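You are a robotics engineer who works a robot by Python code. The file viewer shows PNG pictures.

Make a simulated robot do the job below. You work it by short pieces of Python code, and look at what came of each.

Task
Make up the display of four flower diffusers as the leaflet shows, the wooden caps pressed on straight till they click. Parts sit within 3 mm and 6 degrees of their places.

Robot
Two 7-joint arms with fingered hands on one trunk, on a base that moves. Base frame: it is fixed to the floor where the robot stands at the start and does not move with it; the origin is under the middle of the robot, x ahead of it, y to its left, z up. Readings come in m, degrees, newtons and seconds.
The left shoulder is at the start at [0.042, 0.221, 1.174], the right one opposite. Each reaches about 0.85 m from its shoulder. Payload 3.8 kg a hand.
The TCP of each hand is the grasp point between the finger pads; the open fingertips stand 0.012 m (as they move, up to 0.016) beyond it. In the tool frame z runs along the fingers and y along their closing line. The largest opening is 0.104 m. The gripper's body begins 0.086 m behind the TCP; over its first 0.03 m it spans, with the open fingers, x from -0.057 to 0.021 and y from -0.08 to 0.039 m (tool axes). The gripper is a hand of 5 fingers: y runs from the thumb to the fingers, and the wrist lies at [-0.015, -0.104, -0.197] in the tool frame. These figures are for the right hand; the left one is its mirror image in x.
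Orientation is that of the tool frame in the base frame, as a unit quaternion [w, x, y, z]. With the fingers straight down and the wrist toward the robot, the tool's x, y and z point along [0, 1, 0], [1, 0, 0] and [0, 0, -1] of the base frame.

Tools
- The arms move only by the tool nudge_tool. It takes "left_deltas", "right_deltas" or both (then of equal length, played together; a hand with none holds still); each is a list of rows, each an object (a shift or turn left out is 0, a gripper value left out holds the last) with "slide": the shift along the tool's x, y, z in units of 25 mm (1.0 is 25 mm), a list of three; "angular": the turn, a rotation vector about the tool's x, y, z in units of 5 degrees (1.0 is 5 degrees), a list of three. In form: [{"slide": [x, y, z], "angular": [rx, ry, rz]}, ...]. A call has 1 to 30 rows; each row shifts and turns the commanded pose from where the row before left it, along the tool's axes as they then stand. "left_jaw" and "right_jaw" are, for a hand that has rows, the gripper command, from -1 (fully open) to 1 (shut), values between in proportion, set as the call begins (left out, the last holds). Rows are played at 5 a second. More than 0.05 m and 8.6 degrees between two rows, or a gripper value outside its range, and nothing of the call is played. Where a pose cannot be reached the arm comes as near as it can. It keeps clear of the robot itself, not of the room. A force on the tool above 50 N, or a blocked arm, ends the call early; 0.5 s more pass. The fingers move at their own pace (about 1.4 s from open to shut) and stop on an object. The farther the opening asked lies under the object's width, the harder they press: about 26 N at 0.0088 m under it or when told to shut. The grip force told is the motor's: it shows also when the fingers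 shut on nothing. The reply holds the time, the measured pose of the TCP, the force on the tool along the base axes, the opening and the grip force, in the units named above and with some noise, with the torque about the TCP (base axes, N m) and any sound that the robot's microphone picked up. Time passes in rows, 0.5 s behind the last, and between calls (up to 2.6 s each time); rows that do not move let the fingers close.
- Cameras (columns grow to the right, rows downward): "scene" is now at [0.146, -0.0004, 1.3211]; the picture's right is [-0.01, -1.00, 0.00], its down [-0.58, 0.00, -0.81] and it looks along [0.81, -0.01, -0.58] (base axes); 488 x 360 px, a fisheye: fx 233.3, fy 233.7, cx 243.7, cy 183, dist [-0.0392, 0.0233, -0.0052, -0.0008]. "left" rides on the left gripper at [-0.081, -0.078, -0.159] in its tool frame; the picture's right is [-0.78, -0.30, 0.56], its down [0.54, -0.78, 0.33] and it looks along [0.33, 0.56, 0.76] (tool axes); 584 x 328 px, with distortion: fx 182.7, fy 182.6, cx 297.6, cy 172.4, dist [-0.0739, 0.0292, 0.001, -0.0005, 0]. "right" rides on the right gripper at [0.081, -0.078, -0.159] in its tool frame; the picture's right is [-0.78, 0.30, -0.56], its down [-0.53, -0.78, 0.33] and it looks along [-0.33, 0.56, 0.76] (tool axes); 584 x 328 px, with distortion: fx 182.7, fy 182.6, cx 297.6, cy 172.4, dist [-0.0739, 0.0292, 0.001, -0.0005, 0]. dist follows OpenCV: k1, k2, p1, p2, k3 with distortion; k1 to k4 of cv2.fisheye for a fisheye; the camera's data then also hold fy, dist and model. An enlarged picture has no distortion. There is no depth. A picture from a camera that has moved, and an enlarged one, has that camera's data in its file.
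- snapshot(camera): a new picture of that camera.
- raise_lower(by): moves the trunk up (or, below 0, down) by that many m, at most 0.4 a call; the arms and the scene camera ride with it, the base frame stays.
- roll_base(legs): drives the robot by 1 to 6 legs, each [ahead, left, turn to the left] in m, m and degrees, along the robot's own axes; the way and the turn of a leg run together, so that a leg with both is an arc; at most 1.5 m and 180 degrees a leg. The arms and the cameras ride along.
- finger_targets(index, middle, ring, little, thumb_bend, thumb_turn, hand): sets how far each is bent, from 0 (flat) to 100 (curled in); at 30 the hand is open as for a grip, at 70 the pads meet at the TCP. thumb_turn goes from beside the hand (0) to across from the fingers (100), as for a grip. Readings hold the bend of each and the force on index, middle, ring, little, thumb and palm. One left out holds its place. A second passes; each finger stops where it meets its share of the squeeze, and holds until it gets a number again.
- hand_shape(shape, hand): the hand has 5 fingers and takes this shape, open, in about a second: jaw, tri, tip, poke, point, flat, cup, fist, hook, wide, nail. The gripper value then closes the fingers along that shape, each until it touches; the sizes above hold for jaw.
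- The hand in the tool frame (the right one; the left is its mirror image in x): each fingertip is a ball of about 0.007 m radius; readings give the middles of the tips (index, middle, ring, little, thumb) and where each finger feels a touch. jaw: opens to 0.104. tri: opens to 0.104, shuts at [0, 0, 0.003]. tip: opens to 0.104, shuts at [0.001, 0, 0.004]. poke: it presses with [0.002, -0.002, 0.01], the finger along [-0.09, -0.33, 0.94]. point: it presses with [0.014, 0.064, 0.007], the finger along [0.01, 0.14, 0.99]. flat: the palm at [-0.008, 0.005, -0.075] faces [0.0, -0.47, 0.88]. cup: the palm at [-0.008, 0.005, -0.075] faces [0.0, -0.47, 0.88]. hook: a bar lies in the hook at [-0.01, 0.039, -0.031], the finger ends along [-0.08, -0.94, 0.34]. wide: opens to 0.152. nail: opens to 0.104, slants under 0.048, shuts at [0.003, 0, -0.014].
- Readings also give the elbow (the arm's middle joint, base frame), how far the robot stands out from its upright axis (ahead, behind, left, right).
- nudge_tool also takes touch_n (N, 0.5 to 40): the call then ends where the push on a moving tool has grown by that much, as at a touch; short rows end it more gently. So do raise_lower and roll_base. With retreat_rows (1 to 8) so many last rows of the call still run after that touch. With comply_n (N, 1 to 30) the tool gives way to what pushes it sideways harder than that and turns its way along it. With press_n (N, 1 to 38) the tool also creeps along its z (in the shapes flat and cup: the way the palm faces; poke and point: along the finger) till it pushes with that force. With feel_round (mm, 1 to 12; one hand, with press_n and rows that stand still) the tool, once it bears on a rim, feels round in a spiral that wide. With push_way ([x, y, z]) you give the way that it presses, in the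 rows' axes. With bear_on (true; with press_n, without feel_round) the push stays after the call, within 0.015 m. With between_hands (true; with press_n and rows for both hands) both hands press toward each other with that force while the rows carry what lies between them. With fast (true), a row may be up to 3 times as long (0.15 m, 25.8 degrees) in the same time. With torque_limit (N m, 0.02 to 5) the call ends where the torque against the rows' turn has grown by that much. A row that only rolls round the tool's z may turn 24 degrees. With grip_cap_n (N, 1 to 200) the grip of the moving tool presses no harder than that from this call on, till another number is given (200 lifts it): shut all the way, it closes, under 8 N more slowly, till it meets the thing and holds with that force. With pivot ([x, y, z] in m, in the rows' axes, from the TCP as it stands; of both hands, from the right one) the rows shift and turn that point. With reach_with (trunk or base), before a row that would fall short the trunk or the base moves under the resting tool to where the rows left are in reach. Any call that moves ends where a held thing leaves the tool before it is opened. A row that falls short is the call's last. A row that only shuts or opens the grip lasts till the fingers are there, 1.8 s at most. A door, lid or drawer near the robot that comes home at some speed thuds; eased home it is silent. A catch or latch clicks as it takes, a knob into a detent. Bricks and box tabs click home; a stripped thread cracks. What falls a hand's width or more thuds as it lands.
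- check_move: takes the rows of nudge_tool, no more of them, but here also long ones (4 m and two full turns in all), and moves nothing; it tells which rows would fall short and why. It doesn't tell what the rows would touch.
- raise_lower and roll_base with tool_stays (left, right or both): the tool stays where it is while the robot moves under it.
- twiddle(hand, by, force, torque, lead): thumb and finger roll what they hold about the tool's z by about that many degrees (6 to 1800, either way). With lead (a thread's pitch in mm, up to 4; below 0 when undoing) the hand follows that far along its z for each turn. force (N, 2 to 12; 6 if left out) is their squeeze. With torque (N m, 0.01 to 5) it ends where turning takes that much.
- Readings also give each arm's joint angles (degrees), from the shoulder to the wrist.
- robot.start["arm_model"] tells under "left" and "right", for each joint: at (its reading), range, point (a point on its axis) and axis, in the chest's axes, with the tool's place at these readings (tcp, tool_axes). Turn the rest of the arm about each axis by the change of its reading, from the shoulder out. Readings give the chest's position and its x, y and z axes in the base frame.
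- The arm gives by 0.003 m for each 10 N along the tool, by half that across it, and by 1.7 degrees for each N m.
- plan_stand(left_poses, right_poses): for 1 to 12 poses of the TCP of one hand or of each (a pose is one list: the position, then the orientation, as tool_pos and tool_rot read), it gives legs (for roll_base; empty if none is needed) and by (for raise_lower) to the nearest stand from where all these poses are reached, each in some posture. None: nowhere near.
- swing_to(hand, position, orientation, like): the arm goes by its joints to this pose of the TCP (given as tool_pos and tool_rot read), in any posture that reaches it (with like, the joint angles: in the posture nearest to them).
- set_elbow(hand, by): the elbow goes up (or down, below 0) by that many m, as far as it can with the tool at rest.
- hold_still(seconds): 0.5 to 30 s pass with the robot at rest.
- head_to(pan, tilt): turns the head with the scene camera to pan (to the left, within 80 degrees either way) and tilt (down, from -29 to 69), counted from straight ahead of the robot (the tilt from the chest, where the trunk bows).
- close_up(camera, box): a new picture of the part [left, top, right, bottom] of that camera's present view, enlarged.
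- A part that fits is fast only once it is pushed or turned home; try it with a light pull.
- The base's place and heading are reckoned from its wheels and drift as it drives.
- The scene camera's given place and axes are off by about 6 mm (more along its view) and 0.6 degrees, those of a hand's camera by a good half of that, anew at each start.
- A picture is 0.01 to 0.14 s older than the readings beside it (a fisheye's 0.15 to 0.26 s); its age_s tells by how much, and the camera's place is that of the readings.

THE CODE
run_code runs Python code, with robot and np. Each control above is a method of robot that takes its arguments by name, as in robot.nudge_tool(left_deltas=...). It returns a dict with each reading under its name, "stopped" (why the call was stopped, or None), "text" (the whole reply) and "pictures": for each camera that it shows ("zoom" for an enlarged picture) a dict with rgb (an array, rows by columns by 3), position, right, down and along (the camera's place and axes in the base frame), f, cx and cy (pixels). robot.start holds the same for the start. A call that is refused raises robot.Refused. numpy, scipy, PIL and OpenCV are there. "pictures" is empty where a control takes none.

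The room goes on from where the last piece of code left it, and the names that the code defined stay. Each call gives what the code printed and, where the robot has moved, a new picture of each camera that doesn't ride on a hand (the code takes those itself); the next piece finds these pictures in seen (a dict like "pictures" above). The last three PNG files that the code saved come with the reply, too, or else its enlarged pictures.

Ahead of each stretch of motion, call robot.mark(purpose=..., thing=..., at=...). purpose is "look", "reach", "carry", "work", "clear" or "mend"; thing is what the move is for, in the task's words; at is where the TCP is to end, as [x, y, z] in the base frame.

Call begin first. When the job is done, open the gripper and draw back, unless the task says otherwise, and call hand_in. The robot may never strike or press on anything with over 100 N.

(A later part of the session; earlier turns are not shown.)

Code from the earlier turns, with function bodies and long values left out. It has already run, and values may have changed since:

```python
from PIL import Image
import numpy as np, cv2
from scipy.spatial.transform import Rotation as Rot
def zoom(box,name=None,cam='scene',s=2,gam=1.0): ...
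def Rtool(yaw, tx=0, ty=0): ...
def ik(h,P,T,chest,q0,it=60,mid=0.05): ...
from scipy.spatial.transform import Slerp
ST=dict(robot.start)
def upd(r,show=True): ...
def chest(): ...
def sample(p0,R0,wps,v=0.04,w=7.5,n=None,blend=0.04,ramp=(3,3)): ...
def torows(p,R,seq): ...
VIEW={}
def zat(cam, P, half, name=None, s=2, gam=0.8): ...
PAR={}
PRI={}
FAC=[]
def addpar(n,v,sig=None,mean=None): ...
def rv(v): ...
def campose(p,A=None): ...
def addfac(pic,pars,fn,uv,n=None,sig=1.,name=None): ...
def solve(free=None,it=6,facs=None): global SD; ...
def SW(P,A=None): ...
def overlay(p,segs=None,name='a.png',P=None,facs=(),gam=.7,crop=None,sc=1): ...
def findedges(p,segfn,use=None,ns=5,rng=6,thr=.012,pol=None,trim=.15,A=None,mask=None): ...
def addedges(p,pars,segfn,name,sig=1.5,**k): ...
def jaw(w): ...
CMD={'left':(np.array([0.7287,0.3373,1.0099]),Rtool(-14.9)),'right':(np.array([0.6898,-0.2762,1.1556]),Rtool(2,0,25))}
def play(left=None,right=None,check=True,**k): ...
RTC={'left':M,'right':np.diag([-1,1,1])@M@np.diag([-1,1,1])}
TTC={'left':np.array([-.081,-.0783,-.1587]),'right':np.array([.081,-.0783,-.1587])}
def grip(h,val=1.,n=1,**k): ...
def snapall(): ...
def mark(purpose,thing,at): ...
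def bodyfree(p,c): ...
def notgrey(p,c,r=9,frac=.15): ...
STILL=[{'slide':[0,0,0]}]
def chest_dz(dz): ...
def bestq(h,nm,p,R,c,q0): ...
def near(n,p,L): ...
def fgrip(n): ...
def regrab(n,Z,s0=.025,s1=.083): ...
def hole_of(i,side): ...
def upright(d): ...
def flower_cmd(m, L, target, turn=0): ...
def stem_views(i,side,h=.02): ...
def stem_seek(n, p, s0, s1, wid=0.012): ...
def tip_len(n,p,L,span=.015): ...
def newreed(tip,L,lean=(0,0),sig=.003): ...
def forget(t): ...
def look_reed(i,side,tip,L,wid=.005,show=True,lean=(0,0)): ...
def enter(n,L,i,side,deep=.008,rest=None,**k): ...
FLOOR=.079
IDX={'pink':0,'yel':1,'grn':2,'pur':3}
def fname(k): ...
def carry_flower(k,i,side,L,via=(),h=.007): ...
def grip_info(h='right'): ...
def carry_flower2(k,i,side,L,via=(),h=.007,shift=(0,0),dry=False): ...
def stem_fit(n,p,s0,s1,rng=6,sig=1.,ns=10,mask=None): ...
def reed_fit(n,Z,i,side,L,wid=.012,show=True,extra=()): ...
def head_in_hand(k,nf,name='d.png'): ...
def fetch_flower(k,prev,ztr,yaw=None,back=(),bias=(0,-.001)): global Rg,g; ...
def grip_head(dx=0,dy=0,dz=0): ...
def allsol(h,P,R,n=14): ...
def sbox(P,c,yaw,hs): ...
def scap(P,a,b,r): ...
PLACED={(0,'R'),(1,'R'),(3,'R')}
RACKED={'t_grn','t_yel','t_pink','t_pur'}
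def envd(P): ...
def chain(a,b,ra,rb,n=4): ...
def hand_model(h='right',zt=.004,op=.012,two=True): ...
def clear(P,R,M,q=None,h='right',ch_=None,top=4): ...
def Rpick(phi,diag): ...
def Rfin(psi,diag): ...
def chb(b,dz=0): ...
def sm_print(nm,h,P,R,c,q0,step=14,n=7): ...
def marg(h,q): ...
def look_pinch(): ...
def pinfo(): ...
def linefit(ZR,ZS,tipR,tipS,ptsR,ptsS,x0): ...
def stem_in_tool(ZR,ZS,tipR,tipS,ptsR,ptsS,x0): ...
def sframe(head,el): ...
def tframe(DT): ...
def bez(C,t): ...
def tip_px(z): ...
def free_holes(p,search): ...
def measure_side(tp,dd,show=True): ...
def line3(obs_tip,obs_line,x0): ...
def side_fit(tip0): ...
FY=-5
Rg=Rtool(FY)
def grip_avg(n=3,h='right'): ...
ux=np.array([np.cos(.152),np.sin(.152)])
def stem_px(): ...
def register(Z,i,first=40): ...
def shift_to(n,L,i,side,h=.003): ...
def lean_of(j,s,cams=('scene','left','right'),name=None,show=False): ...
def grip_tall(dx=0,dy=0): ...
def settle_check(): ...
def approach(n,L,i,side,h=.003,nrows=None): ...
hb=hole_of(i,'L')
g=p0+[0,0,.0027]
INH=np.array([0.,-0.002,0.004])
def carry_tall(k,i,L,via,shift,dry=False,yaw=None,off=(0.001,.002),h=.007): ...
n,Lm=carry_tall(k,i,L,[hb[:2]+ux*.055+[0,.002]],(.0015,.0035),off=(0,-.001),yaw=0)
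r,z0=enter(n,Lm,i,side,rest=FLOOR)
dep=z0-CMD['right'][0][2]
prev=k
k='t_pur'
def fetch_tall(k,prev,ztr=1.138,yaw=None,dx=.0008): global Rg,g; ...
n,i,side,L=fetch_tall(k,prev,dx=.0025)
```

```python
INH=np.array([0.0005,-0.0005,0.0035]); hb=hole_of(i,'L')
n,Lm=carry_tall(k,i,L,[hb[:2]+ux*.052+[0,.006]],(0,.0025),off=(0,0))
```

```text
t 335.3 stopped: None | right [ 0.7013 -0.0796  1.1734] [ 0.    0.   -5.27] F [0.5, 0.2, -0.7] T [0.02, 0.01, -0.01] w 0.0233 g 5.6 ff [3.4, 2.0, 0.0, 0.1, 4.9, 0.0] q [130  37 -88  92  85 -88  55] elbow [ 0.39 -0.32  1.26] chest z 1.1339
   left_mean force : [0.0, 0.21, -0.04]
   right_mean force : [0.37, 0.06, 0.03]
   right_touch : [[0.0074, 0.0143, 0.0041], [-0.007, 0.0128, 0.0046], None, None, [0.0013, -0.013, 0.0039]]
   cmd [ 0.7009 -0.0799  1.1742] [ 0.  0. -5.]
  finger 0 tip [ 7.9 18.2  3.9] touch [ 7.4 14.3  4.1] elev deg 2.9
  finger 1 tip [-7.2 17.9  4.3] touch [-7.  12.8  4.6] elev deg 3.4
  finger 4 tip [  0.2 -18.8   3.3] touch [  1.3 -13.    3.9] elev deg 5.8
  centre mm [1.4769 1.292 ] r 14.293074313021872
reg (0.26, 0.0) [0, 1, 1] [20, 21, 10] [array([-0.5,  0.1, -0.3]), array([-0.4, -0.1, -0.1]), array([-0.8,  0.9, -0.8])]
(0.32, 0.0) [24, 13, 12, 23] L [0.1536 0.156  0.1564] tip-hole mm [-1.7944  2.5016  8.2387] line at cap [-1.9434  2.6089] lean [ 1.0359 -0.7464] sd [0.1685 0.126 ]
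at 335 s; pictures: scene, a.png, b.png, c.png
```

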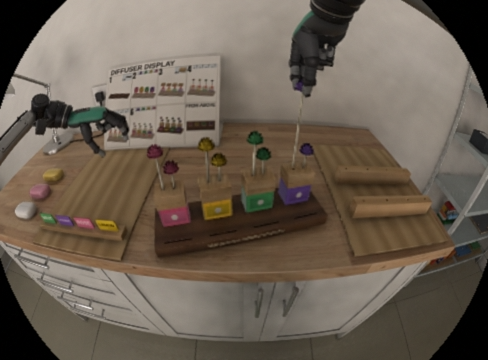

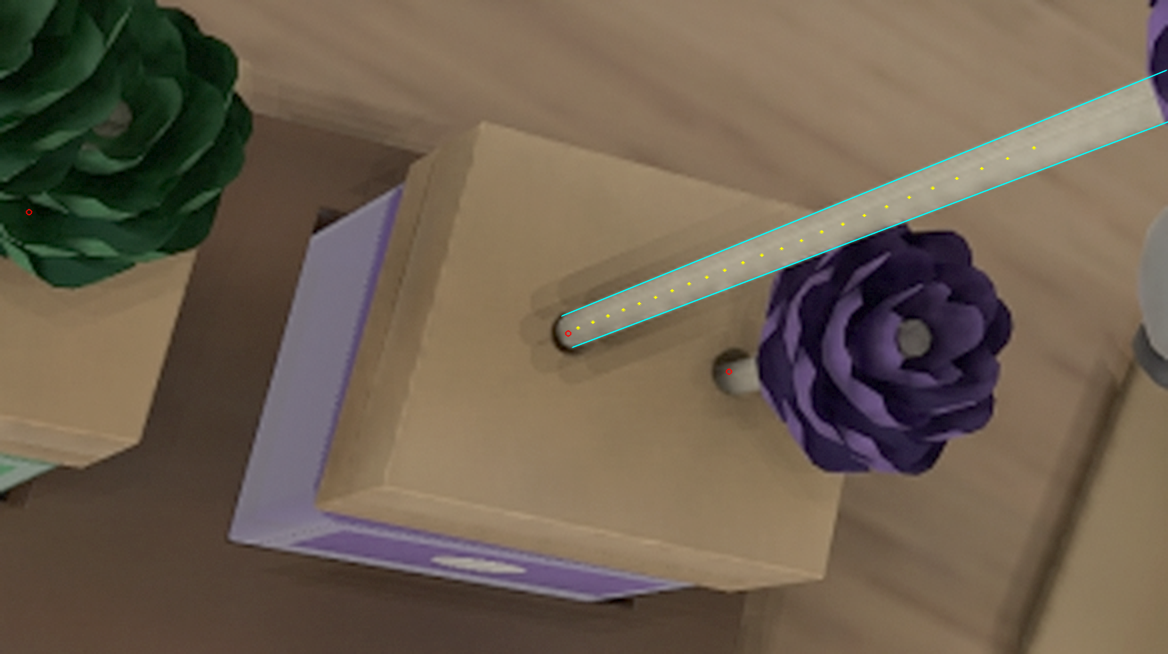

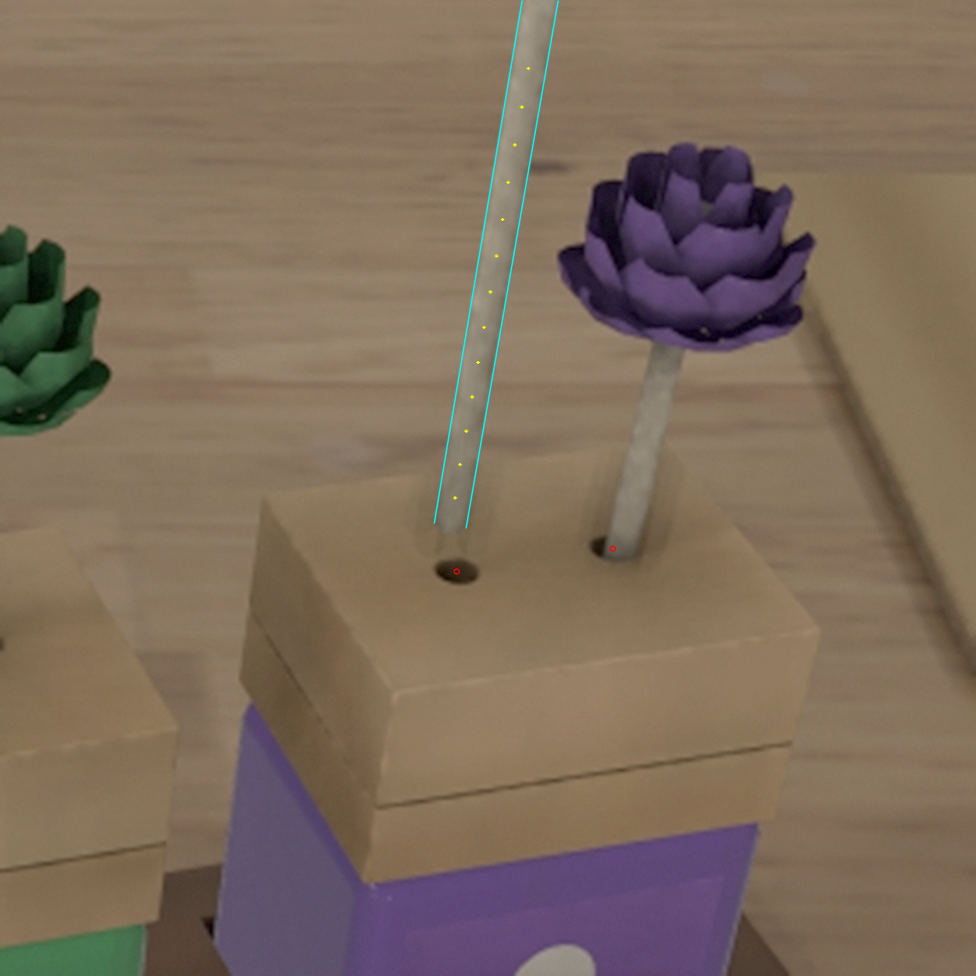

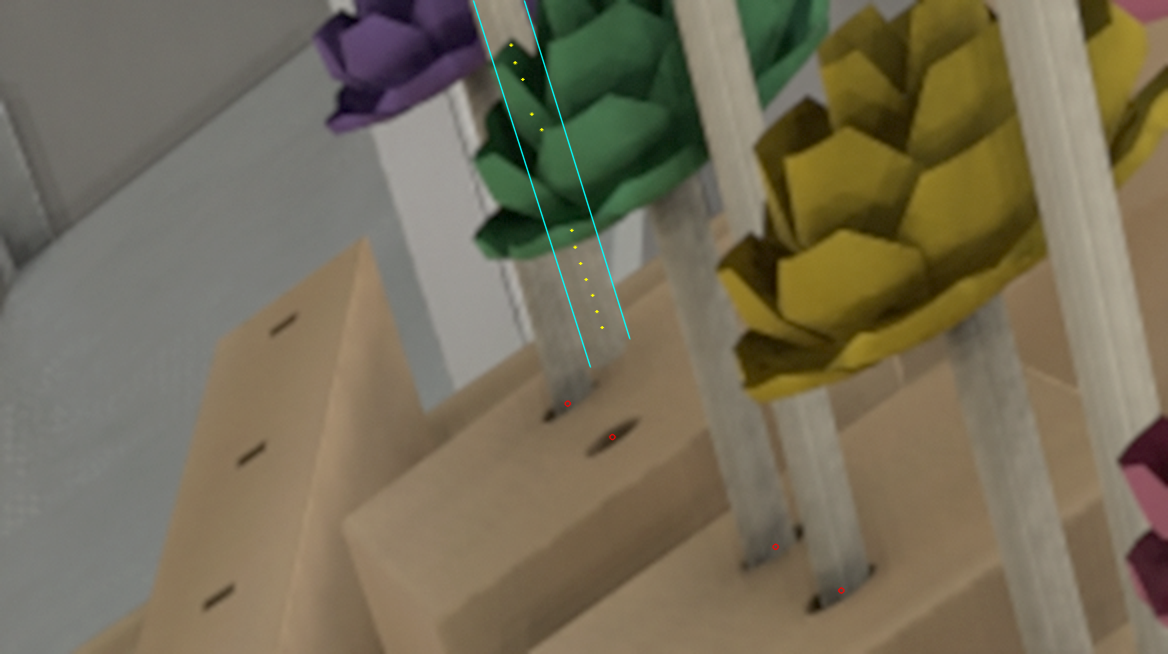

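```python
Lm=.1566
tgt=approach(n,Lm,i,side,nrows=3); grip_info()
n,Lm=look_reed(i,side,tgt,Lm)
```

```text
t 337.0 stopped: None | right [ 0.7004 -0.0801  1.1683] [-0.51 -1.24 -5.18] F [0.0, -0.5, 0.2] T [0.0, -0.03, 0.0] w 0.0233 g 5.6 ff [3.3, 2.0, 0.0, 0.0, 4.9, 0.0] q [130  38 -88  95  84 -87  56] elbow [ 0.39 -0.32  1.25] chest z 1.1339
   left_mean force : [0.04, 0.2, -0.05]
   right_mean force : [0.26, 0.02, -0.33]
   right_touch : [[0.0068, 0.0142, 0.0051], [-0.0069, 0.0135, 0.0037], None, None, [0.0007, -0.0124, 0.0036]]
   cmd [ 0.6998 -0.0804  1.1696] [-0.65 -1.1  -4.99]
  finger 0 tip [ 7.9 18.2  3.9] touch [ 6.8 14.2  5.1] elev deg 16.1
  finger 1 tip [-7.2 17.9  4.3] touch [-6.9 13.5  3.7] elev deg -7.7
  finger 4 tip [  0.2 -18.8   3.3] touch [  0.7 -12.4   3.6] elev deg 2.7
  centre mm [0.5745 1.6282] r 14.028784593847446
reg (0.3, 0.016) [1, 1, 0] [25, 22, 10] [array([-0.5,  0.1, -0.4]), array([-0.4,  0. , -0.1]), array([-0.5,  0.6, -0.2])]
(0.23, 0.007) [24, 14, 15, 24] L [0.1552 0.1566 0.158 ] tip-hole mm [-0.2631  0.1731  3.0014] line at cap [-0.2515  0.1783] lean [-0.2227 -0.0995] sd [0.1722 0.1258]
at 337 s; pictures: scene, a.png, b.png, c.png
```

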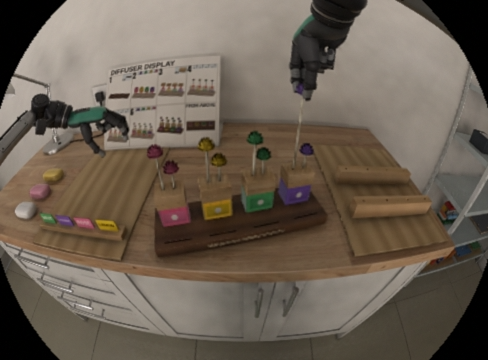

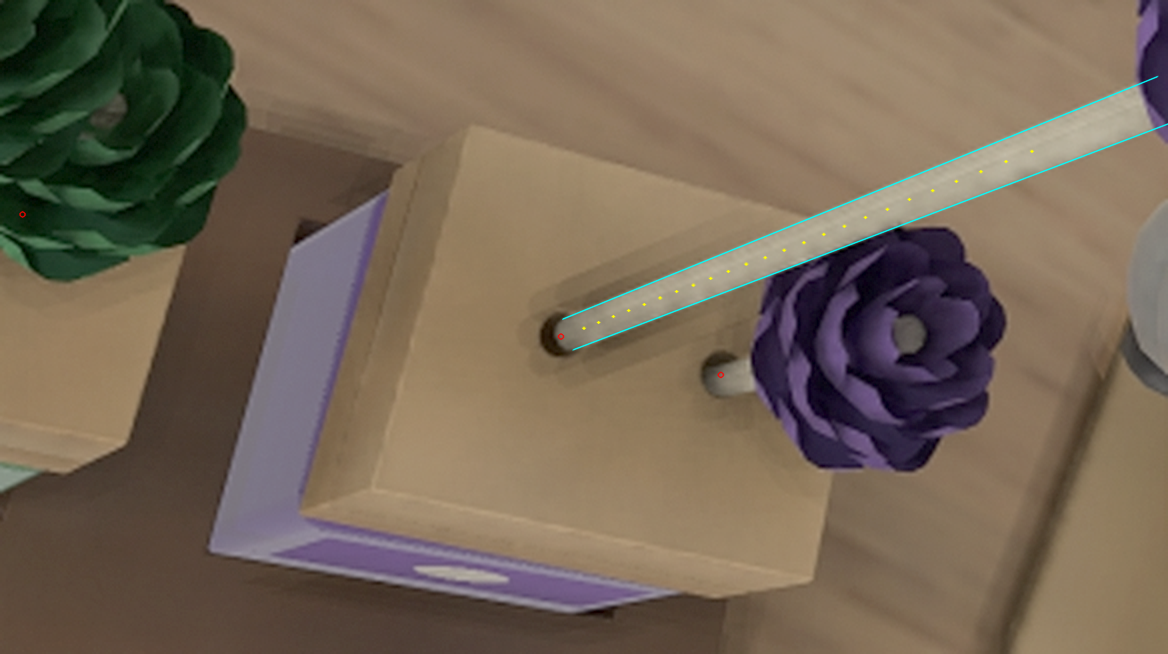

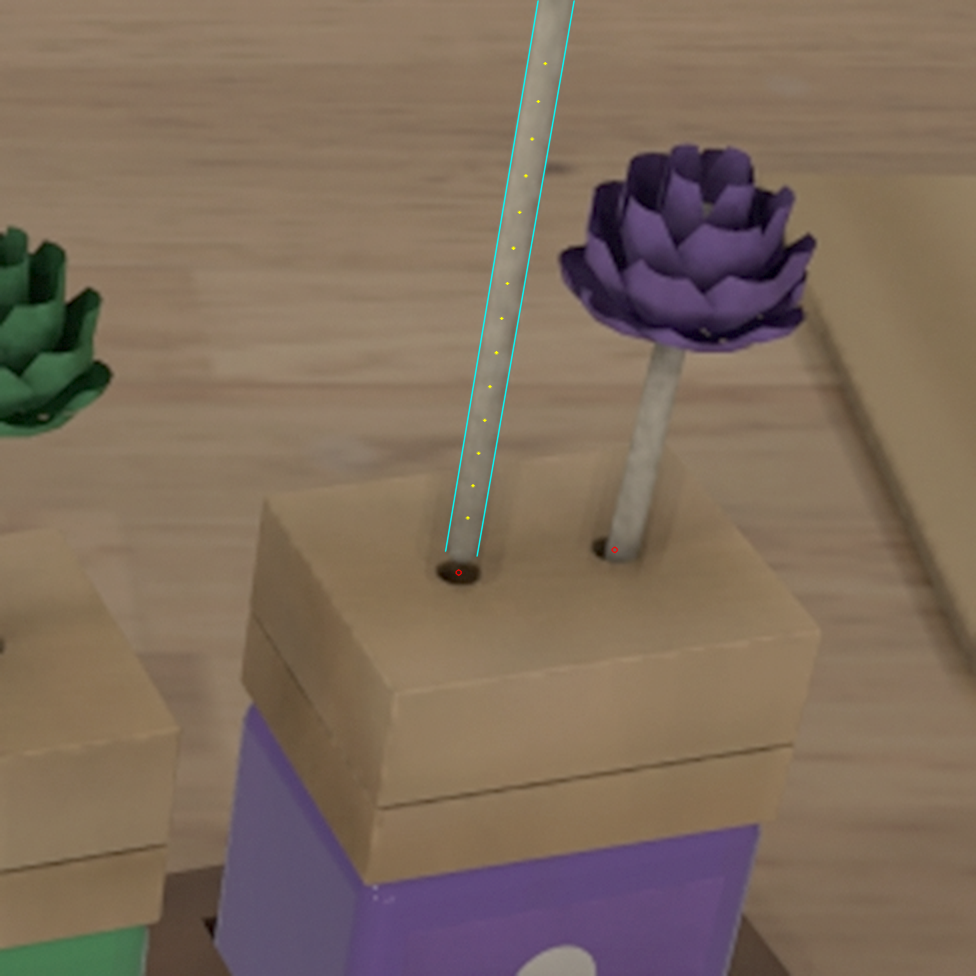

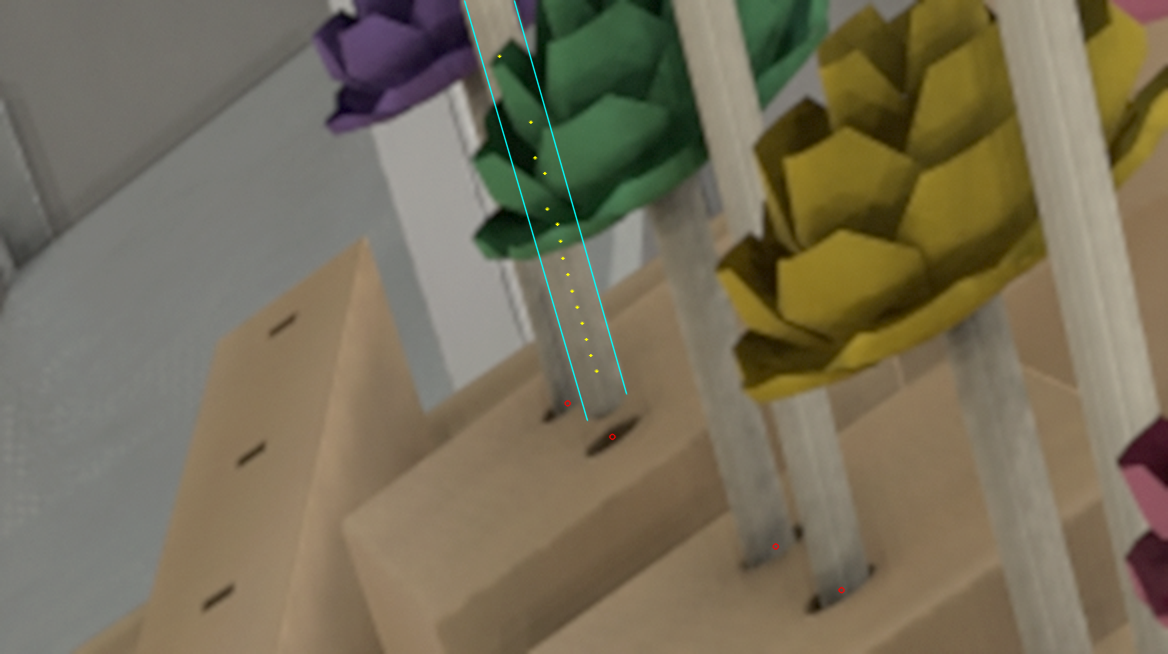

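```python
r,z0=enter(n,Lm,i,side,rest=FLOOR); dep=z0-CMD['right'][0][2]
assert .0765<dep<.0835
PLACED.add((3,'L'))
snapall()
print({kk:np.round(v,4).tolist() for kk,v in PAR.items() if isinstance(kk,str) and kk.startswith('pt_')}); print(PAR['sdim'],PAR['stand'])
C1=zat('scene',[.644,.34,.945],.05,'a.png'); C2=zat('scene',[.66,.47,.945],.05,'b.png')
Image.fromarray(cv2.resize(VIEW['left']['rgb'],None,fx=2,fy=2,interpolation=cv2.INTER_CUBIC)).save('c.png')
```

```text
t 342.5 stopped: stopped in row 25 (right hand): the force on the tool changed by as much as was asked; the commanded pose now lies on the row's line, as far along as the tool got | right [ 0.7015 -0.0795  1.0868] [-0.51 -1.24 -5.18] F [0.0, 0.4, -0.4] T [0.0, -0.01, -0.01] w 0.0223 g 4.2 ff [2.4, 1.1, 0.0, 0.1, 3.3, 0.1] q [123  42 -92 104  76 -81  63] elbow [ 0.4  -0.34  1.22] chest z 1.1371
   right_touch : [[0.0065, 0.0135, 0.0053], [-0.006, 0.0127, 0.0045], None, None, [0.0012, -0.0132, 0.004]]
   stopped in row 25 (right hand) : the force on the tool changed by as much as was asked; the commanded pose now lies on the row's line, as far along as the tool got
   cmd [ 0.7001 -0.0803  1.0877] [-0.63 -1.11 -4.96]
depth below cap top mm 78.83438539284326
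{'pt_BL_front': [0.5807, 0.1921, 0.911], 'pt_capA_h1': [0.8686, 0.2949, 0.944], 'pt_capA_h2': [0.8624, 0.2748, 0.944], 'pt_capB_h1': [0.9565, 0.4388, 0.9439], 'pt_capB_h2': [0.9775, 0.4382, 0.9438], 'pt_capC_h1': [0.8732, 0.4883, 0.9439], 'pt_capC_h2': [0.892, 0.4789, 0.9439], 'pt_capD_h2': [0.8012, 0.4808, 0.9439], 'pt_pink_dot': [0.7182, 0.3135, 0.95], 'pt_yel_dot': [0.7047, 0.4071, 0.9499], 'pt_pur_dot': [0.898, 0.3387, 0.95], 'pt_grn_dot': [0.7914, 0.3927, 0.9499], 'pt_lemon_tl': [0.6403, 0.3342, 0.956], 'pt_lemon_tr': [0.636, 0.2843, 0.956], 'pt_rose_tl': [0.6473, 0.3996, 0.9561], 'pt_rose_tr': [0.6429, 0.3498, 0.956], 'pt_lav_tl': [0.6551, 0.4656, 0.9561], 'pt_lav_tr': [0.6499, 0.415, 0.956], 'pt_mint_tr': [0.6577, 0.481, 0.956], 'pt_mat_fr': [0.5738, 0.2704, 0.911], 'pt_knot1': [0.9696, -0.1875, 0.9108], 'pt_knot2': [1.0517, 0.0049, 0.9108], 'pt_leaf_a': [1.0595, 0.1675, 1.0315], 'pt_leaf_b': [0.9942, 0.1742, 0.9189], 'pt_leaf_c': [0.9884, 0.0754, 0.9158], 'pt_leaf_d': [1.0906, 0.1392, 1.1027], 'pt_leaf_e': [1.0803, 0.079, 1.0968], 'pt_leaf_f': [1.0629, 0.4522, 0.9912], 'pt_leaf_g': [1.0532, 0.392, 0.9851], 'pt_capD_h1': [0.7866, 0.4959, 0.9439]}
[ 0.0841  0.0575  0.0455 -0.064   0.0517  0.0031  0.0333 -0.0777  0.1715] [0.6835 0.0343 0.9342 0.152 ]
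at 343 s; pictures: scene, a.png, b.png, c.png
```

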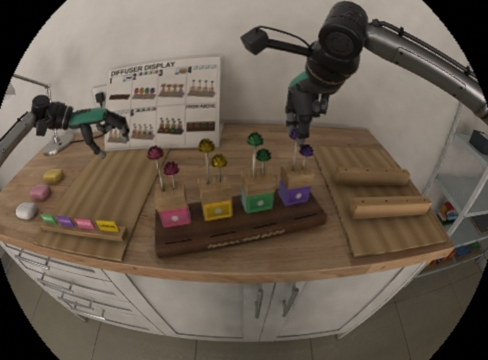

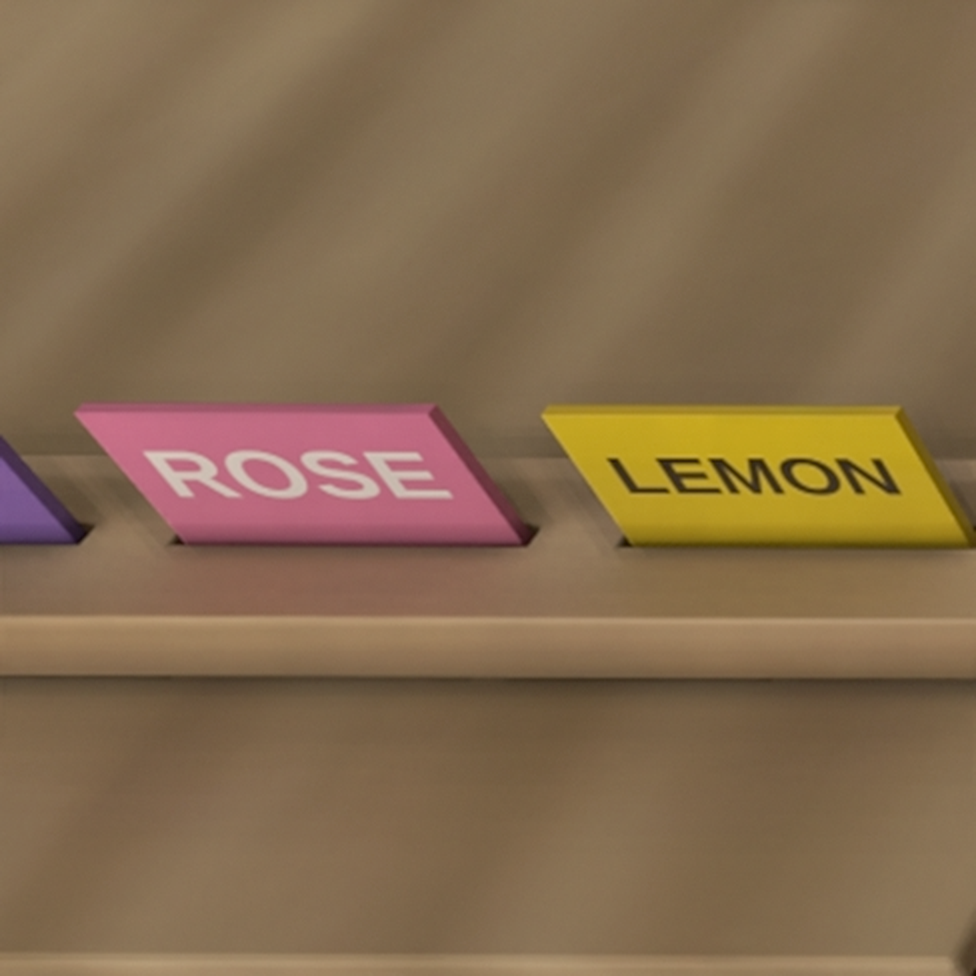

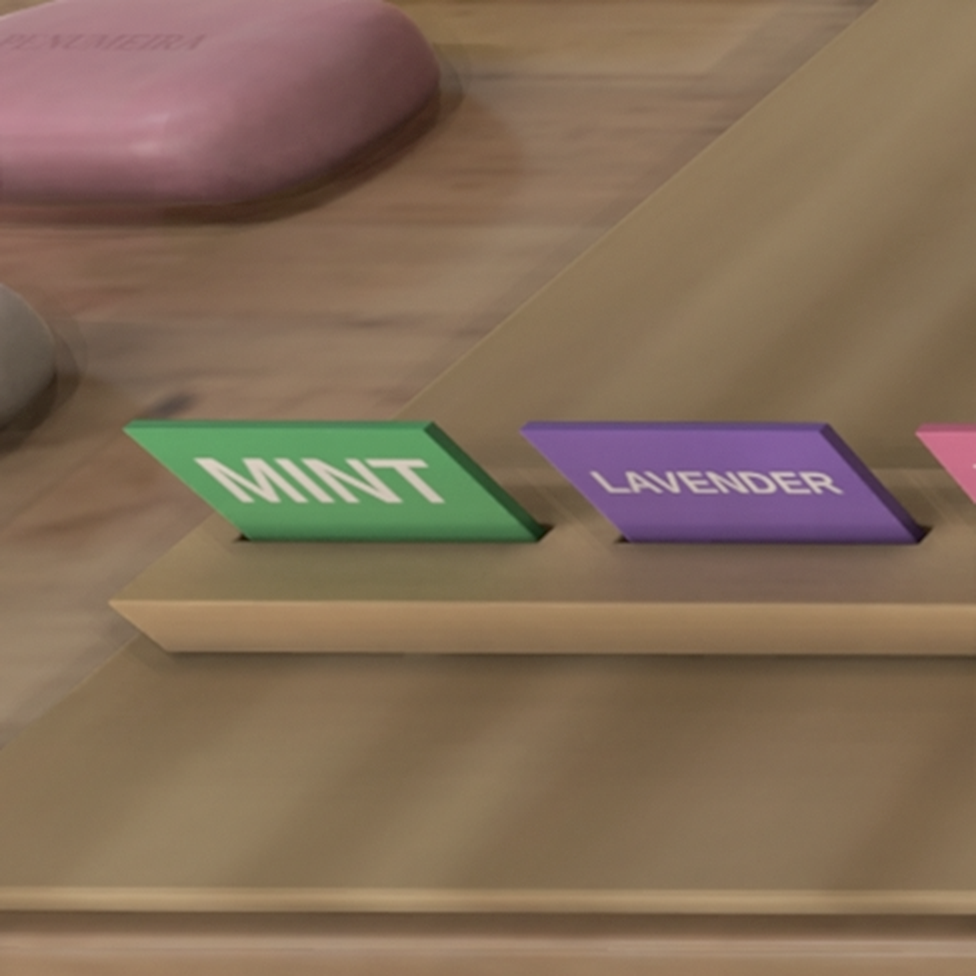

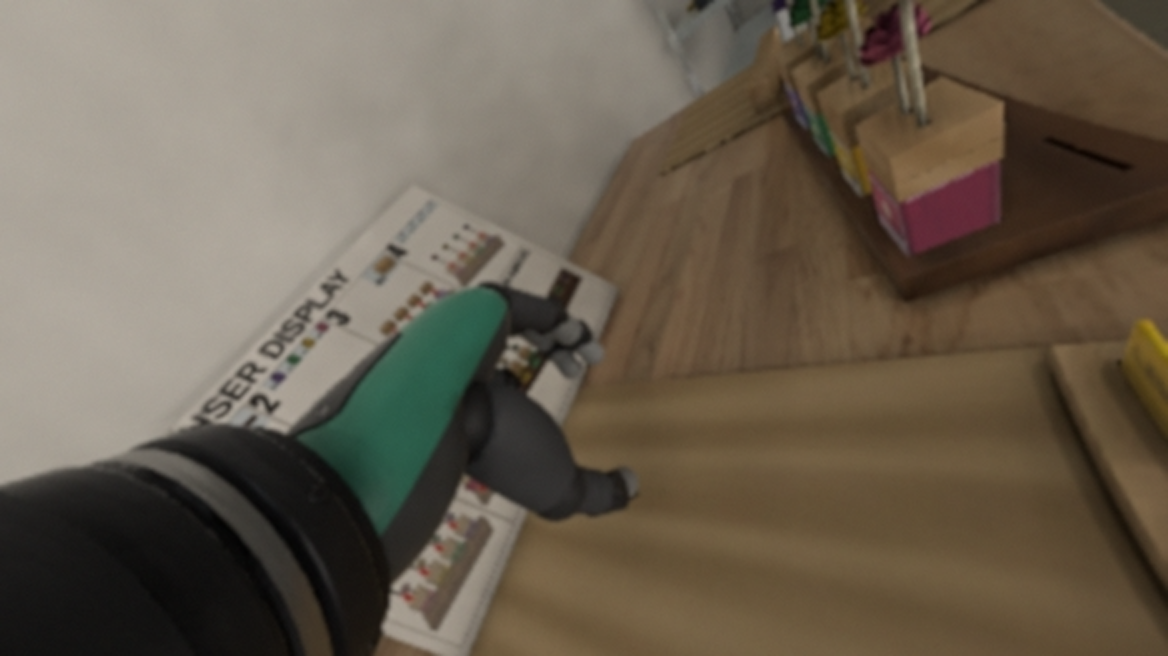

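```python
CARD={'rose':0,'lemon':1,'mint':2,'lav':3}; KN={'rose':'ROSE name card','lemon':'LEMON name card','mint':'MINT name card','lav':'LAVENDER name card'}
addpar('kdim',[.050,.002,.040],[.001,.0006,.005]); addpar('krack',[.927],[.004])
for nm,c in(('lemon',(.639,.3093)),('rose',(.646,.3747)),('lav',(.6535,.4403)),('mint',(.661,.5057))): addpar('k_'+nm,[c[0],c[1],.956,np.radians(-6),0,0],[.003,.003,.001,.03,.04,.003])
def kpose(v): return v[:3],rv(np.array([0,0,v[3]]))@rv(np.array([0,v[4],0]))@rv(np.array([v[5],0,0]))
KE=[((a,-1,0),(a,1,0)) for a in(-1,1)]+[((a,-1,-1),(a,1,-1)) for a in(-1,1)]+[((a,b,0),(a,b,-1)) for a in(-1,1) for b in(-1,1)]+[((-1,b,c),(1,b,c)) for b in(-1,1) for c in(0,-1)]
KE=np.array(KE,float)
def card_segs(n,H=None):
    def sf(A):
        c,R=kpose(A[n]); W_,T_,H_=A['kdim']; return (KE*[T_/2,W_/2,H_ if H is None else H])@R.T+c
    return sf
def card_sil(n,p,H=None):
    c,R=kpose(PAR[n]); W_,T_,H_=PAR['kdim']; H_=H or H_; o=R.T@(campose(p)[0]-c); out=[]
    def vis(ax,s): return (o[0]*s>T_/2) if ax==0 else (o[1]*s>W_/2) if ax==1 else (o[2]>0 if s==0 else o[2]<-H_)
    for j,(a,b) in enumerate(KE):
        f=[vis(ax,a[ax]) for ax in range(3) if a[ax]==b[ax]]
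        if f[0]!=f[1]: out.append(j)
    return out
def card_fit(n,p,rng=6,H=None,sig=1.5,mask=None,ns=8):
    use=[j for j in card_sil(n,p,H) if j<8 and not(H and j in(2,3))]
    return addedges(p,[n,'kdim'],card_segs(n,H),n,use=use,rng=rng,ns=ns,sig=sig,trim=.08,mask=lambda c:bodyfree(p,c) and notgrey(p,c) and (mask is None or mask(c)))
CZ={nm:zat('scene',PAR['k_'+nm][:3]-[0,0,.012],.035) for nm in CARD}
names=['k_'+nm for nm in CARD]
for rng in(25,10,5):
    F={nm:card_fit('k_'+nm,CZ[nm],rng,H=.022) for nm in CARD}; print(solve(free=names+(['kdim'] if rng<20 else [])))
for n_ in names: print(n_,PAR[n_][:3],np.degrees(PAR[n_][3:]))
print(PAR['kdim'],SD['kdim'])
ims=[overlay(CZ[nm],card_segs('k_'+nm,.029)(PAR),None,facs=[F[nm]])[250:730] for nm in CARD]
Image.fromarray(np.vstack([np.hstack(ims[:2]),np.hstack(ims[2:])])).resize((1464,720)).save('a.png')
zoom([100,95,225,155],'b.png','scene',2,.8);
```

```text
(0.14, 0.156)
(0.07, 0.011)
(0.09, 0.0)
k_rose [0.6458 0.3746 0.9557] [-6.7533 -0.005  -0.0374]
k_lemon [0.6384 0.3089 0.9558] [-6.4685 -0.0062 -0.0066]
k_mint [0.6614 0.5058 0.9566] [-4.7607 -0.1587  0.106 ]
k_lav [0.6532 0.4404 0.9556] [-6.8722  0.0416 -0.072 ]
[0.0486 0.0015 0.04  ] [0.0006 0.0004 0.005 ]
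at 343 s; pictures: a.png, b.png
```

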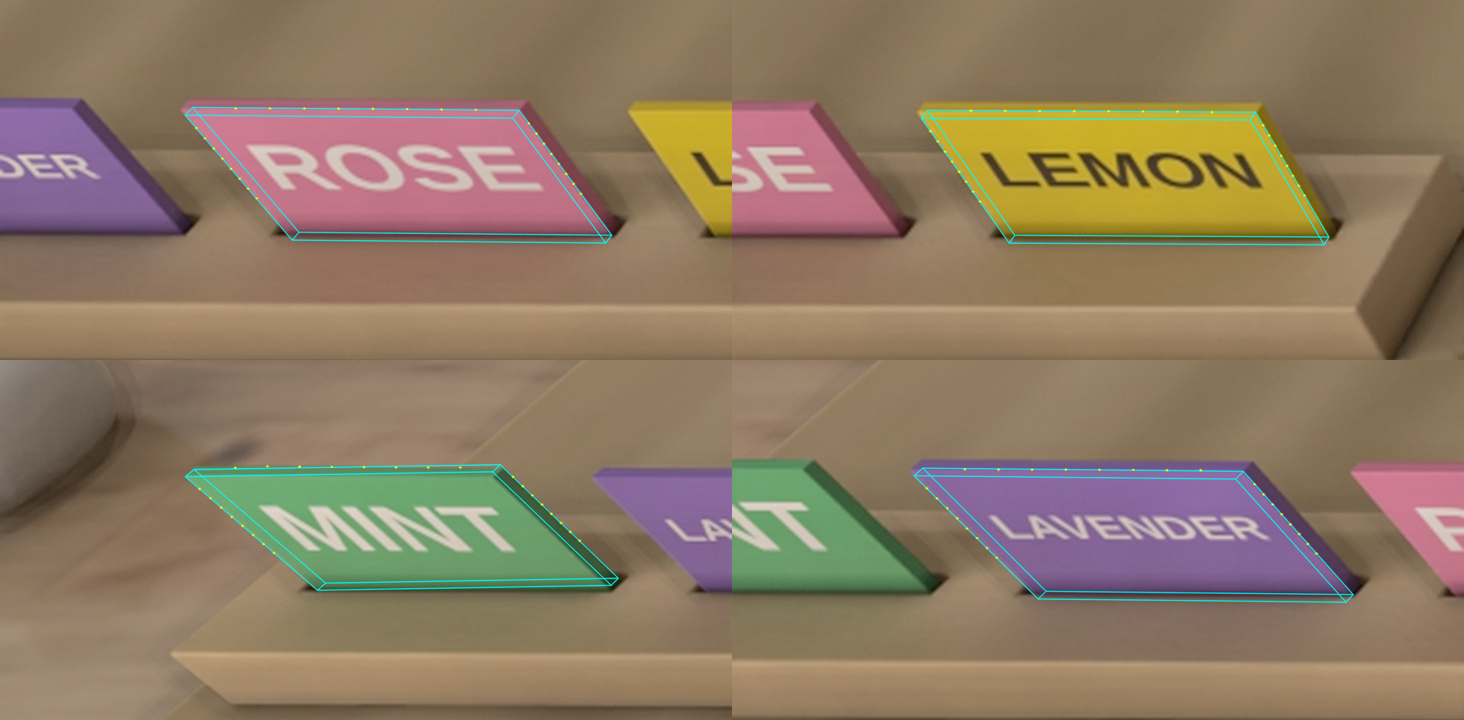

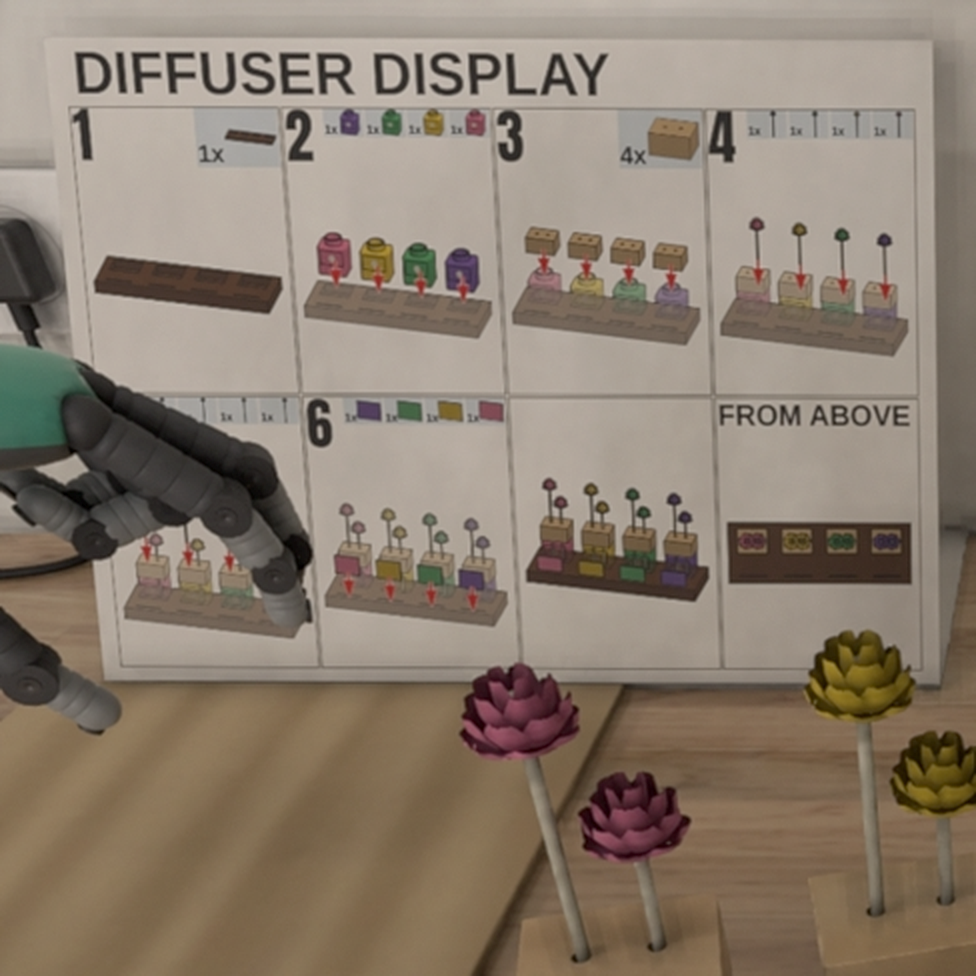

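```python
def chroma_pic(p):
    if 'chr' not in p:
        im=p['rgb'].astype(np.float32)+4; c=im/im.sum(2,keepdims=True)*500; p['chr']=dict(p,rgb=c); p['chr'].pop('lg',None)
    return p['chr']
def card_fit(n,p,rng=6,H=None,sig=1.5,mask=None,ns=8,inner=False):
    sil=card_sil(n,p,H); ok=lambda j:j<8 and not(H and j in(2,3)); sf=card_segs(n,H); m=lambda c:bodyfree(p,c) and notgrey(p,c) and (mask is None or mask(c))
    FAC[:]=[f for f in FAC if not(f.get('pic') is p and f['name']==n)]
    I,T,U,N=findedges(chroma_pic(p),sf,use=[j for j in sil if ok(j)],rng=rng,ns=ns,trim=.08,mask=m,thr=.004)
    if inner:
        c,R=kpose(PAR[n]); o=R.T@(campose(p)[0]-c); sy=1 if o[1]>0 else -1
        use=[j for j,(a,b) in enumerate(KE) if j not in sil and ok(j) and a[0]==b[0]==-1 and ((a[2]==b[2]==0) or (a[1]==b[1]==sy))]
        I2,T2,U2,N2=findedges(p,sf,use=use,rng=3,ns=ns,trim=.08,mask=m,thr=.008)
        if len(I2) and len(I): I,T,U,N=np.r_[I,I2],np.r_[T,T2],np.r_[U,U2],np.r_[N,N2]
    if len(I)==0: return None
    def fn(A): S=sf(A); return S[I,0]*(1-T[:,None])+S[I,1]*T[:,None]
    f=addfac(p,[n,'kdim'],fn,U,N,sig,n); f['I']=I; return f
PAR['kdim'][:2]=[.050,.0025]; PRI['kdim']=(np.array([.05,.0025,.04]),np.array([.001,.0006,.005]))
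for rng in(16,8,5):
    F={nm:card_fit('k_'+nm,CZ[nm],rng,H=.022,inner=rng<6) for nm in CARD}; print(solve(free=names+['kdim']))
for n_ in names: print(n_,PAR[n_][:3],np.degrees(PAR[n_][3:]))
print(PAR['kdim'],SD['kdim'])
ims=[overlay(CZ[nm],card_segs('k_'+nm,.029)(PAR),None,facs=[F[nm]])[250:730] for nm in CARD]
Image.fromarray(np.vstack([np.hstack(ims[:2]),np.hstack(ims[2:])])).resize((1464,720)).save('a.png')
# parking pose for the right hand: its camera on the line of the slots
p0,R0_=CMD['right']; best=[]; qR=np.array(ST['right_joint angles'])
for yaw in(0,15,30,45):
  for tx in(0,-10,-20,10):
    for ty in(20,30,40):
      for ys,zc in((-.30,1.17),(-.30,1.21),(-.27,1.21),(-.34,1.19)):
        R=Rtool(yaw,tx,ty); cam=SW([-.064,ys,0]); cam[2]=zc; P=cam-R@TTC['right']; A_=R@RTC['right']; ok=1
        for j in(0,3):
            v=A_.T@(SW([-.064,(1.5-j)*.0841,0])-cam); u_,v_=v[0]/v[2],v[1]/v[2]; ok&=(-1.3<u_<-.12) and abs(v_)<.72
        if ok: best.append((np.degrees(Rot.from_matrix(R0_.T@R).magnitude()),yaw,tx,ty,ys,zc,P))
best.sort(key=lambda b:b[0])
for b in best[:10]:
    q,e,a,el=ik('right',b[6],Rtool(*b[1:4]),chest(),qR,mid=0); print(np.round(b[0]),b[1:6],np.round(b[6],3),np.round(q),round(e,1),clear(b[6],Rtool(*b[1:4]),hand_model(op=.044,two=False),q,top=1))
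```

```text
(0.12, 0.0)
(0.1, 0.0)
(0.1, 0.0)
k_rose [0.647  0.3749 0.9562] [-6.4832 -0.0299  0.007 ]
k_lemon [0.6397 0.3093 0.9563] [-6.3962 -0.0921  0.0273]
k_mint [0.6616 0.5062 0.9561] [-6.6552 -0.198  -0.01  ]
k_lav [0.6544 0.4407 0.956 ] [-6.5827 -0.0384 -0.0235]
[0.0505 0.0019 0.04  ] [0.0002 0.     0.005 ]
40.0 (15, 10, 30, -0.3, 1.21) [ 0.71  -0.245  1.022] [104.  58. -85.  72. 121. -74.  -1.] 0.0 [(50, 'fingers', 'track')]
40.0 (15, 10, 30, -0.27, 1.21) [ 0.705 -0.215  1.022] [104.  58. -85.  78. 119. -71.   4.] 0.0 [(54, 'fingers', 'track')]
41.0 (30, 0, 20, -0.27, 1.21) [ 0.74  -0.222  1.033] [104.  53. -84.  71. 118. -70. -14.] 0.0 [(66, 'fingers', 'track')]
43.0 (0, 10, 40, -0.3, 1.17) [ 0.715 -0.225  0.988] [ 98.  65. -86.  83. 122. -57.  13.] 0.0 [(15, 'fingers', 'track')]
43.0 (0, 10, 40, -0.3, 1.21) [ 0.715 -0.225  1.028] [101.  64. -84.  82. 122. -62.  16.] 0.0 [(54, 'fingers', 'track')]
43.0 (0, 10, 40, -0.27, 1.21) [ 0.711 -0.195  1.028] [101.  64. -84.  87. 119. -59.  21.] 0.0 [(58, 'fingers', 'track')]
43.0 (0, 10, 40, -0.34, 1.19) [ 0.721 -0.264  1.008] [100.  64. -85.  75. 125. -64.   8.] 0.0 [(33, 'fingers', 'track')]
43.0 (30, 10, 20, -0.3, 1.21) [ 0.718 -0.263  1.023] [106.  51. -86.  63. 118. -82. -19.] 0.0 [(49, 'fingers', 'track')]
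43.0 (30, 10, 20, -0.27, 1.21) [ 0.713 -0.233  1.023] [106.  52. -86.  69. 117. -80. -14.] 0.0 [(51, 'fingers', 'track')]
45.0 (15, -10, 40, -0.27, 1.21) [ 0.755 -0.186  1.049] [ 98.  62. -81.  84. 123. -48.   8.] 0.0 [(68, 'thumb', 'fl3R')]
at 343 s; pictures: a.png
```

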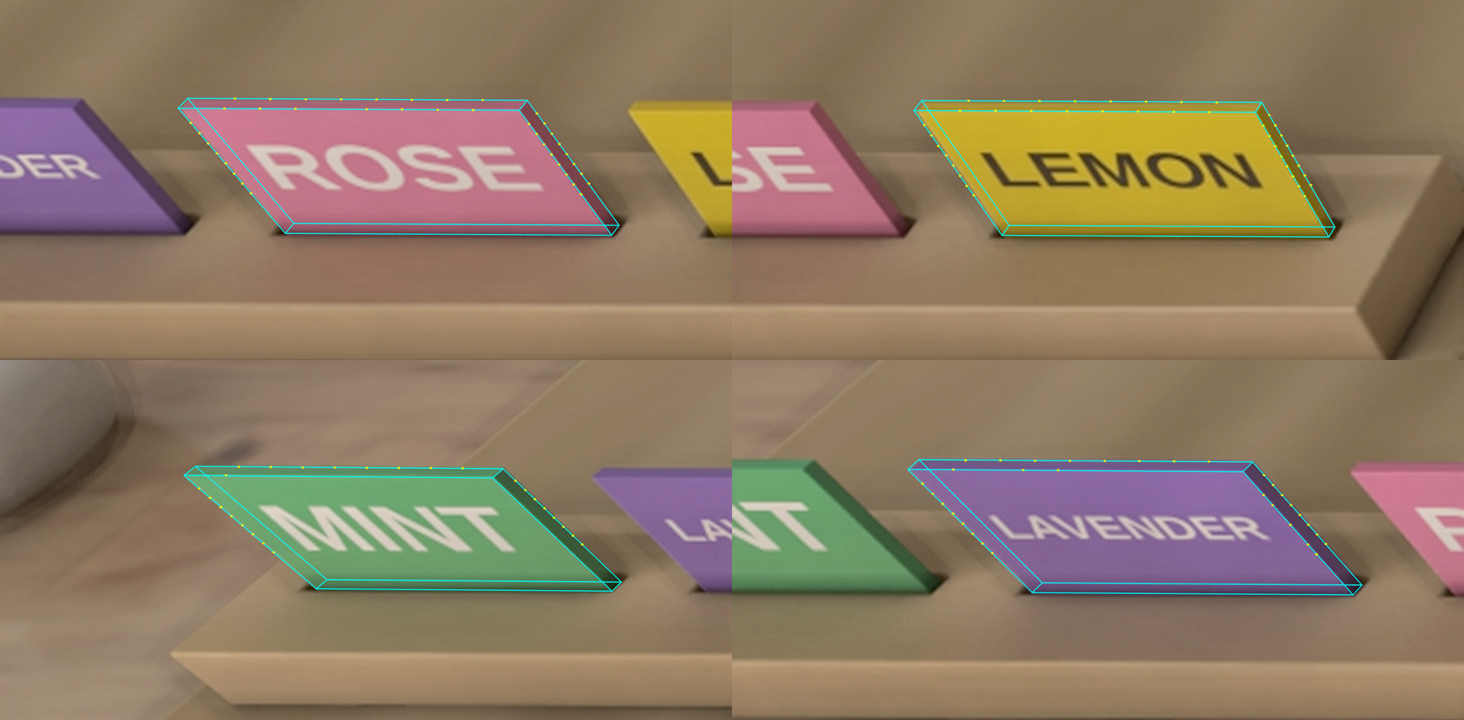

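```python
KRACK=set(CARD); KPLACED=set()
_envd=envd
def envd(P):
    D=_envd(P); D['krack']=sbox(P,np.array([.6505,.408,.9205]),-6.5,np.array([.018,.14,.0065]))
    for nm in KRACK: v=PAR['k_'+nm]; D['k_'+nm]=sbox(P,v[:3]-[0,0,.015],-6.5,np.array([.001,.025,.015]))
    for nm in KPLACED: D['kp_'+nm]=sbox(P,slot(CARD[nm])+[0,0,.016],8.7,np.array([.001,.025,.016]))
    return D
def slot(j): return SW([PAR['sdim'][3],(1.5-j)*PAR['sdim'][0],0])
KT=-6.; KIN=np.array([0,-.0008,-.0055])   # card's top centre in the tool frame
def card_grasp(nm): R=Rtool(-6.5,KT); return PAR['k_'+nm][:3]-R@KIN,R
Rp=Rtool(15,5,35); cam=SW([-.064,-.29,0]); cam[2]=1.195; Pp=cam-Rp@TTC['right']; print(Pp)
pr,Rr=CMD['right']; pl,Rl=CMD['left']; gk,Rk_=card_grasp('rose')
sr=sample(pr,Rr,[(np.r_[pr[:2],1.13],Rr,.02),(np.array([.715,-.17,1.12]),Slerp([0,1],Rot.from_matrix([Rr,Rp]))(.5).as_matrix(),.04),(Pp,Rp)],v=.025,w=6,ramp=(3,3))
sl=sample(pl,Rl,[(np.r_[gk[:2]+[.005,0],1.005],Rk_,.025),(gk,Rk_)],v=.025,w=6,ramp=(3,4))
for h,sq,M in(('right',sr,hand_model(op=.044,two=False)),('left',sl,hand_model('left',op=.016,two=False))):
    q=np.array(ST[h+'_joint angles']); print(h,len(sq))
    for j,(P,R) in enumerate(sq):
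        q,e,a,el=ik(h,P,R,chest(),q,it=20,mid=0)
        if j%2: print(j,np.round(P,3),np.round(q).astype(int),round(e,1),np.round(el[2],2),clear(P,R,M,q,h=h,top=2))
rr=STILL*2+torows(pr,Rr,sr); rl=torows(pl,Rl,sl); N=max(len(rr),len(rl))+2; rr+=STILL*(N-len(rr)); rl+=STILL*(N-len(rl)); print(N,robot.check_move(left_deltas=rl,right_deltas=rr)['text'][:300])
```

```text
[ 0.7188 -0.2181  1.0134]
right 12
1 [ 0.7   -0.08   1.111] [124  41 -91 102  78 -83  61] 0.0 1.23 [(13, 'index', 'fl3L'), (13, 'thumb', 'fl3L')]
3 [ 0.706 -0.116  1.126] [122  48 -87  98  86 -78  49] 0.0 1.22 [(34, 'thumb', 'fl3L'), (37, 'index', 'fl3L')]
5 [ 0.713 -0.161  1.114] [117  55 -84  92  96 -73  35] 0.0 1.19 [(65, 'index', 'fl3L'), (65, 'thumb', 'fl3L')]
7 [ 0.717 -0.189  1.078] [109  59 -83  87 107 -68  21] 0.0 1.17 [(69, 'index', 'fl3R'), (74, 'thumb', 'fl3R')]
9 [ 0.718 -0.208  1.035] [102  60 -81  81 117 -66   8] 0.0 1.14 [(66, 'fingers', 'track'), (76, 'index', 'track')]
11 [ 0.719 -0.218  1.013] [ 98  59 -81  77 122 -66   1] 0.0 1.13 [(43, 'fingers', 'track'), (53, 'index', 'track')]
left 15
1 [0.819 0.338 1.023] [ 98  63 -81  68 131 -63 -57] 0.0 1.13 [(95, 'thumb', 'counter'), (104, 'fingers', 'counter')]
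3 [0.785 0.346 1.019] [101  74 -84  86 122 -53 -38] 0.0 1.14 [(91, 'thumb', 'counter'), (99, 'fingers', 'counter')]
5 [0.751 0.353 1.016] [104  82 -87 101 107 -49 -17] 0.0 1.14 [(86, 'thumb', 'k_rose'), (88, 'thumb', 'counter')]
7 [0.716 0.361 1.012] [106  89 -88 113  92 -51   5] 0.0 1.14 [(59, 'thumb', 'k_rose'), (67, 'thumb', 'k_lav')]
9 [0.682 0.368 1.008] [107  94 -87 123  80 -57  23] 0.0 1.13 [(43, 'thumb', 'k_rose'), (57, 'thumb', 'k_lav')]
11 [0.652 0.375 0.986] [105  99 -88 131  70 -61  37] 0.0 1.13 [(19, 'thumb', 'k_rose'), (26, 'fingers', 'k_rose')]
13 [0.649 0.375 0.957] [103 100 -91 132  65 -57  40] 0.0 1.13 [(4, 'thumb', 'k_rose'), (9, 'fingers', 'k_rose')]
17 every row is in reach
left fingertips at the last pose, as now bent (base frame): [[0.684, 0.362, 0.95], [0.686, 0.378, 0.95], [0.638, 0.401, 1.004], [0.638, 0.412, 1.011], [0.611, 0.379, 0.943]]
right fingertips at the last pose, as now bent (base frame): [[0.733, -0.204, 1.013], [0.737, -0.217, 1.
at 343 s; pictures: scene
```

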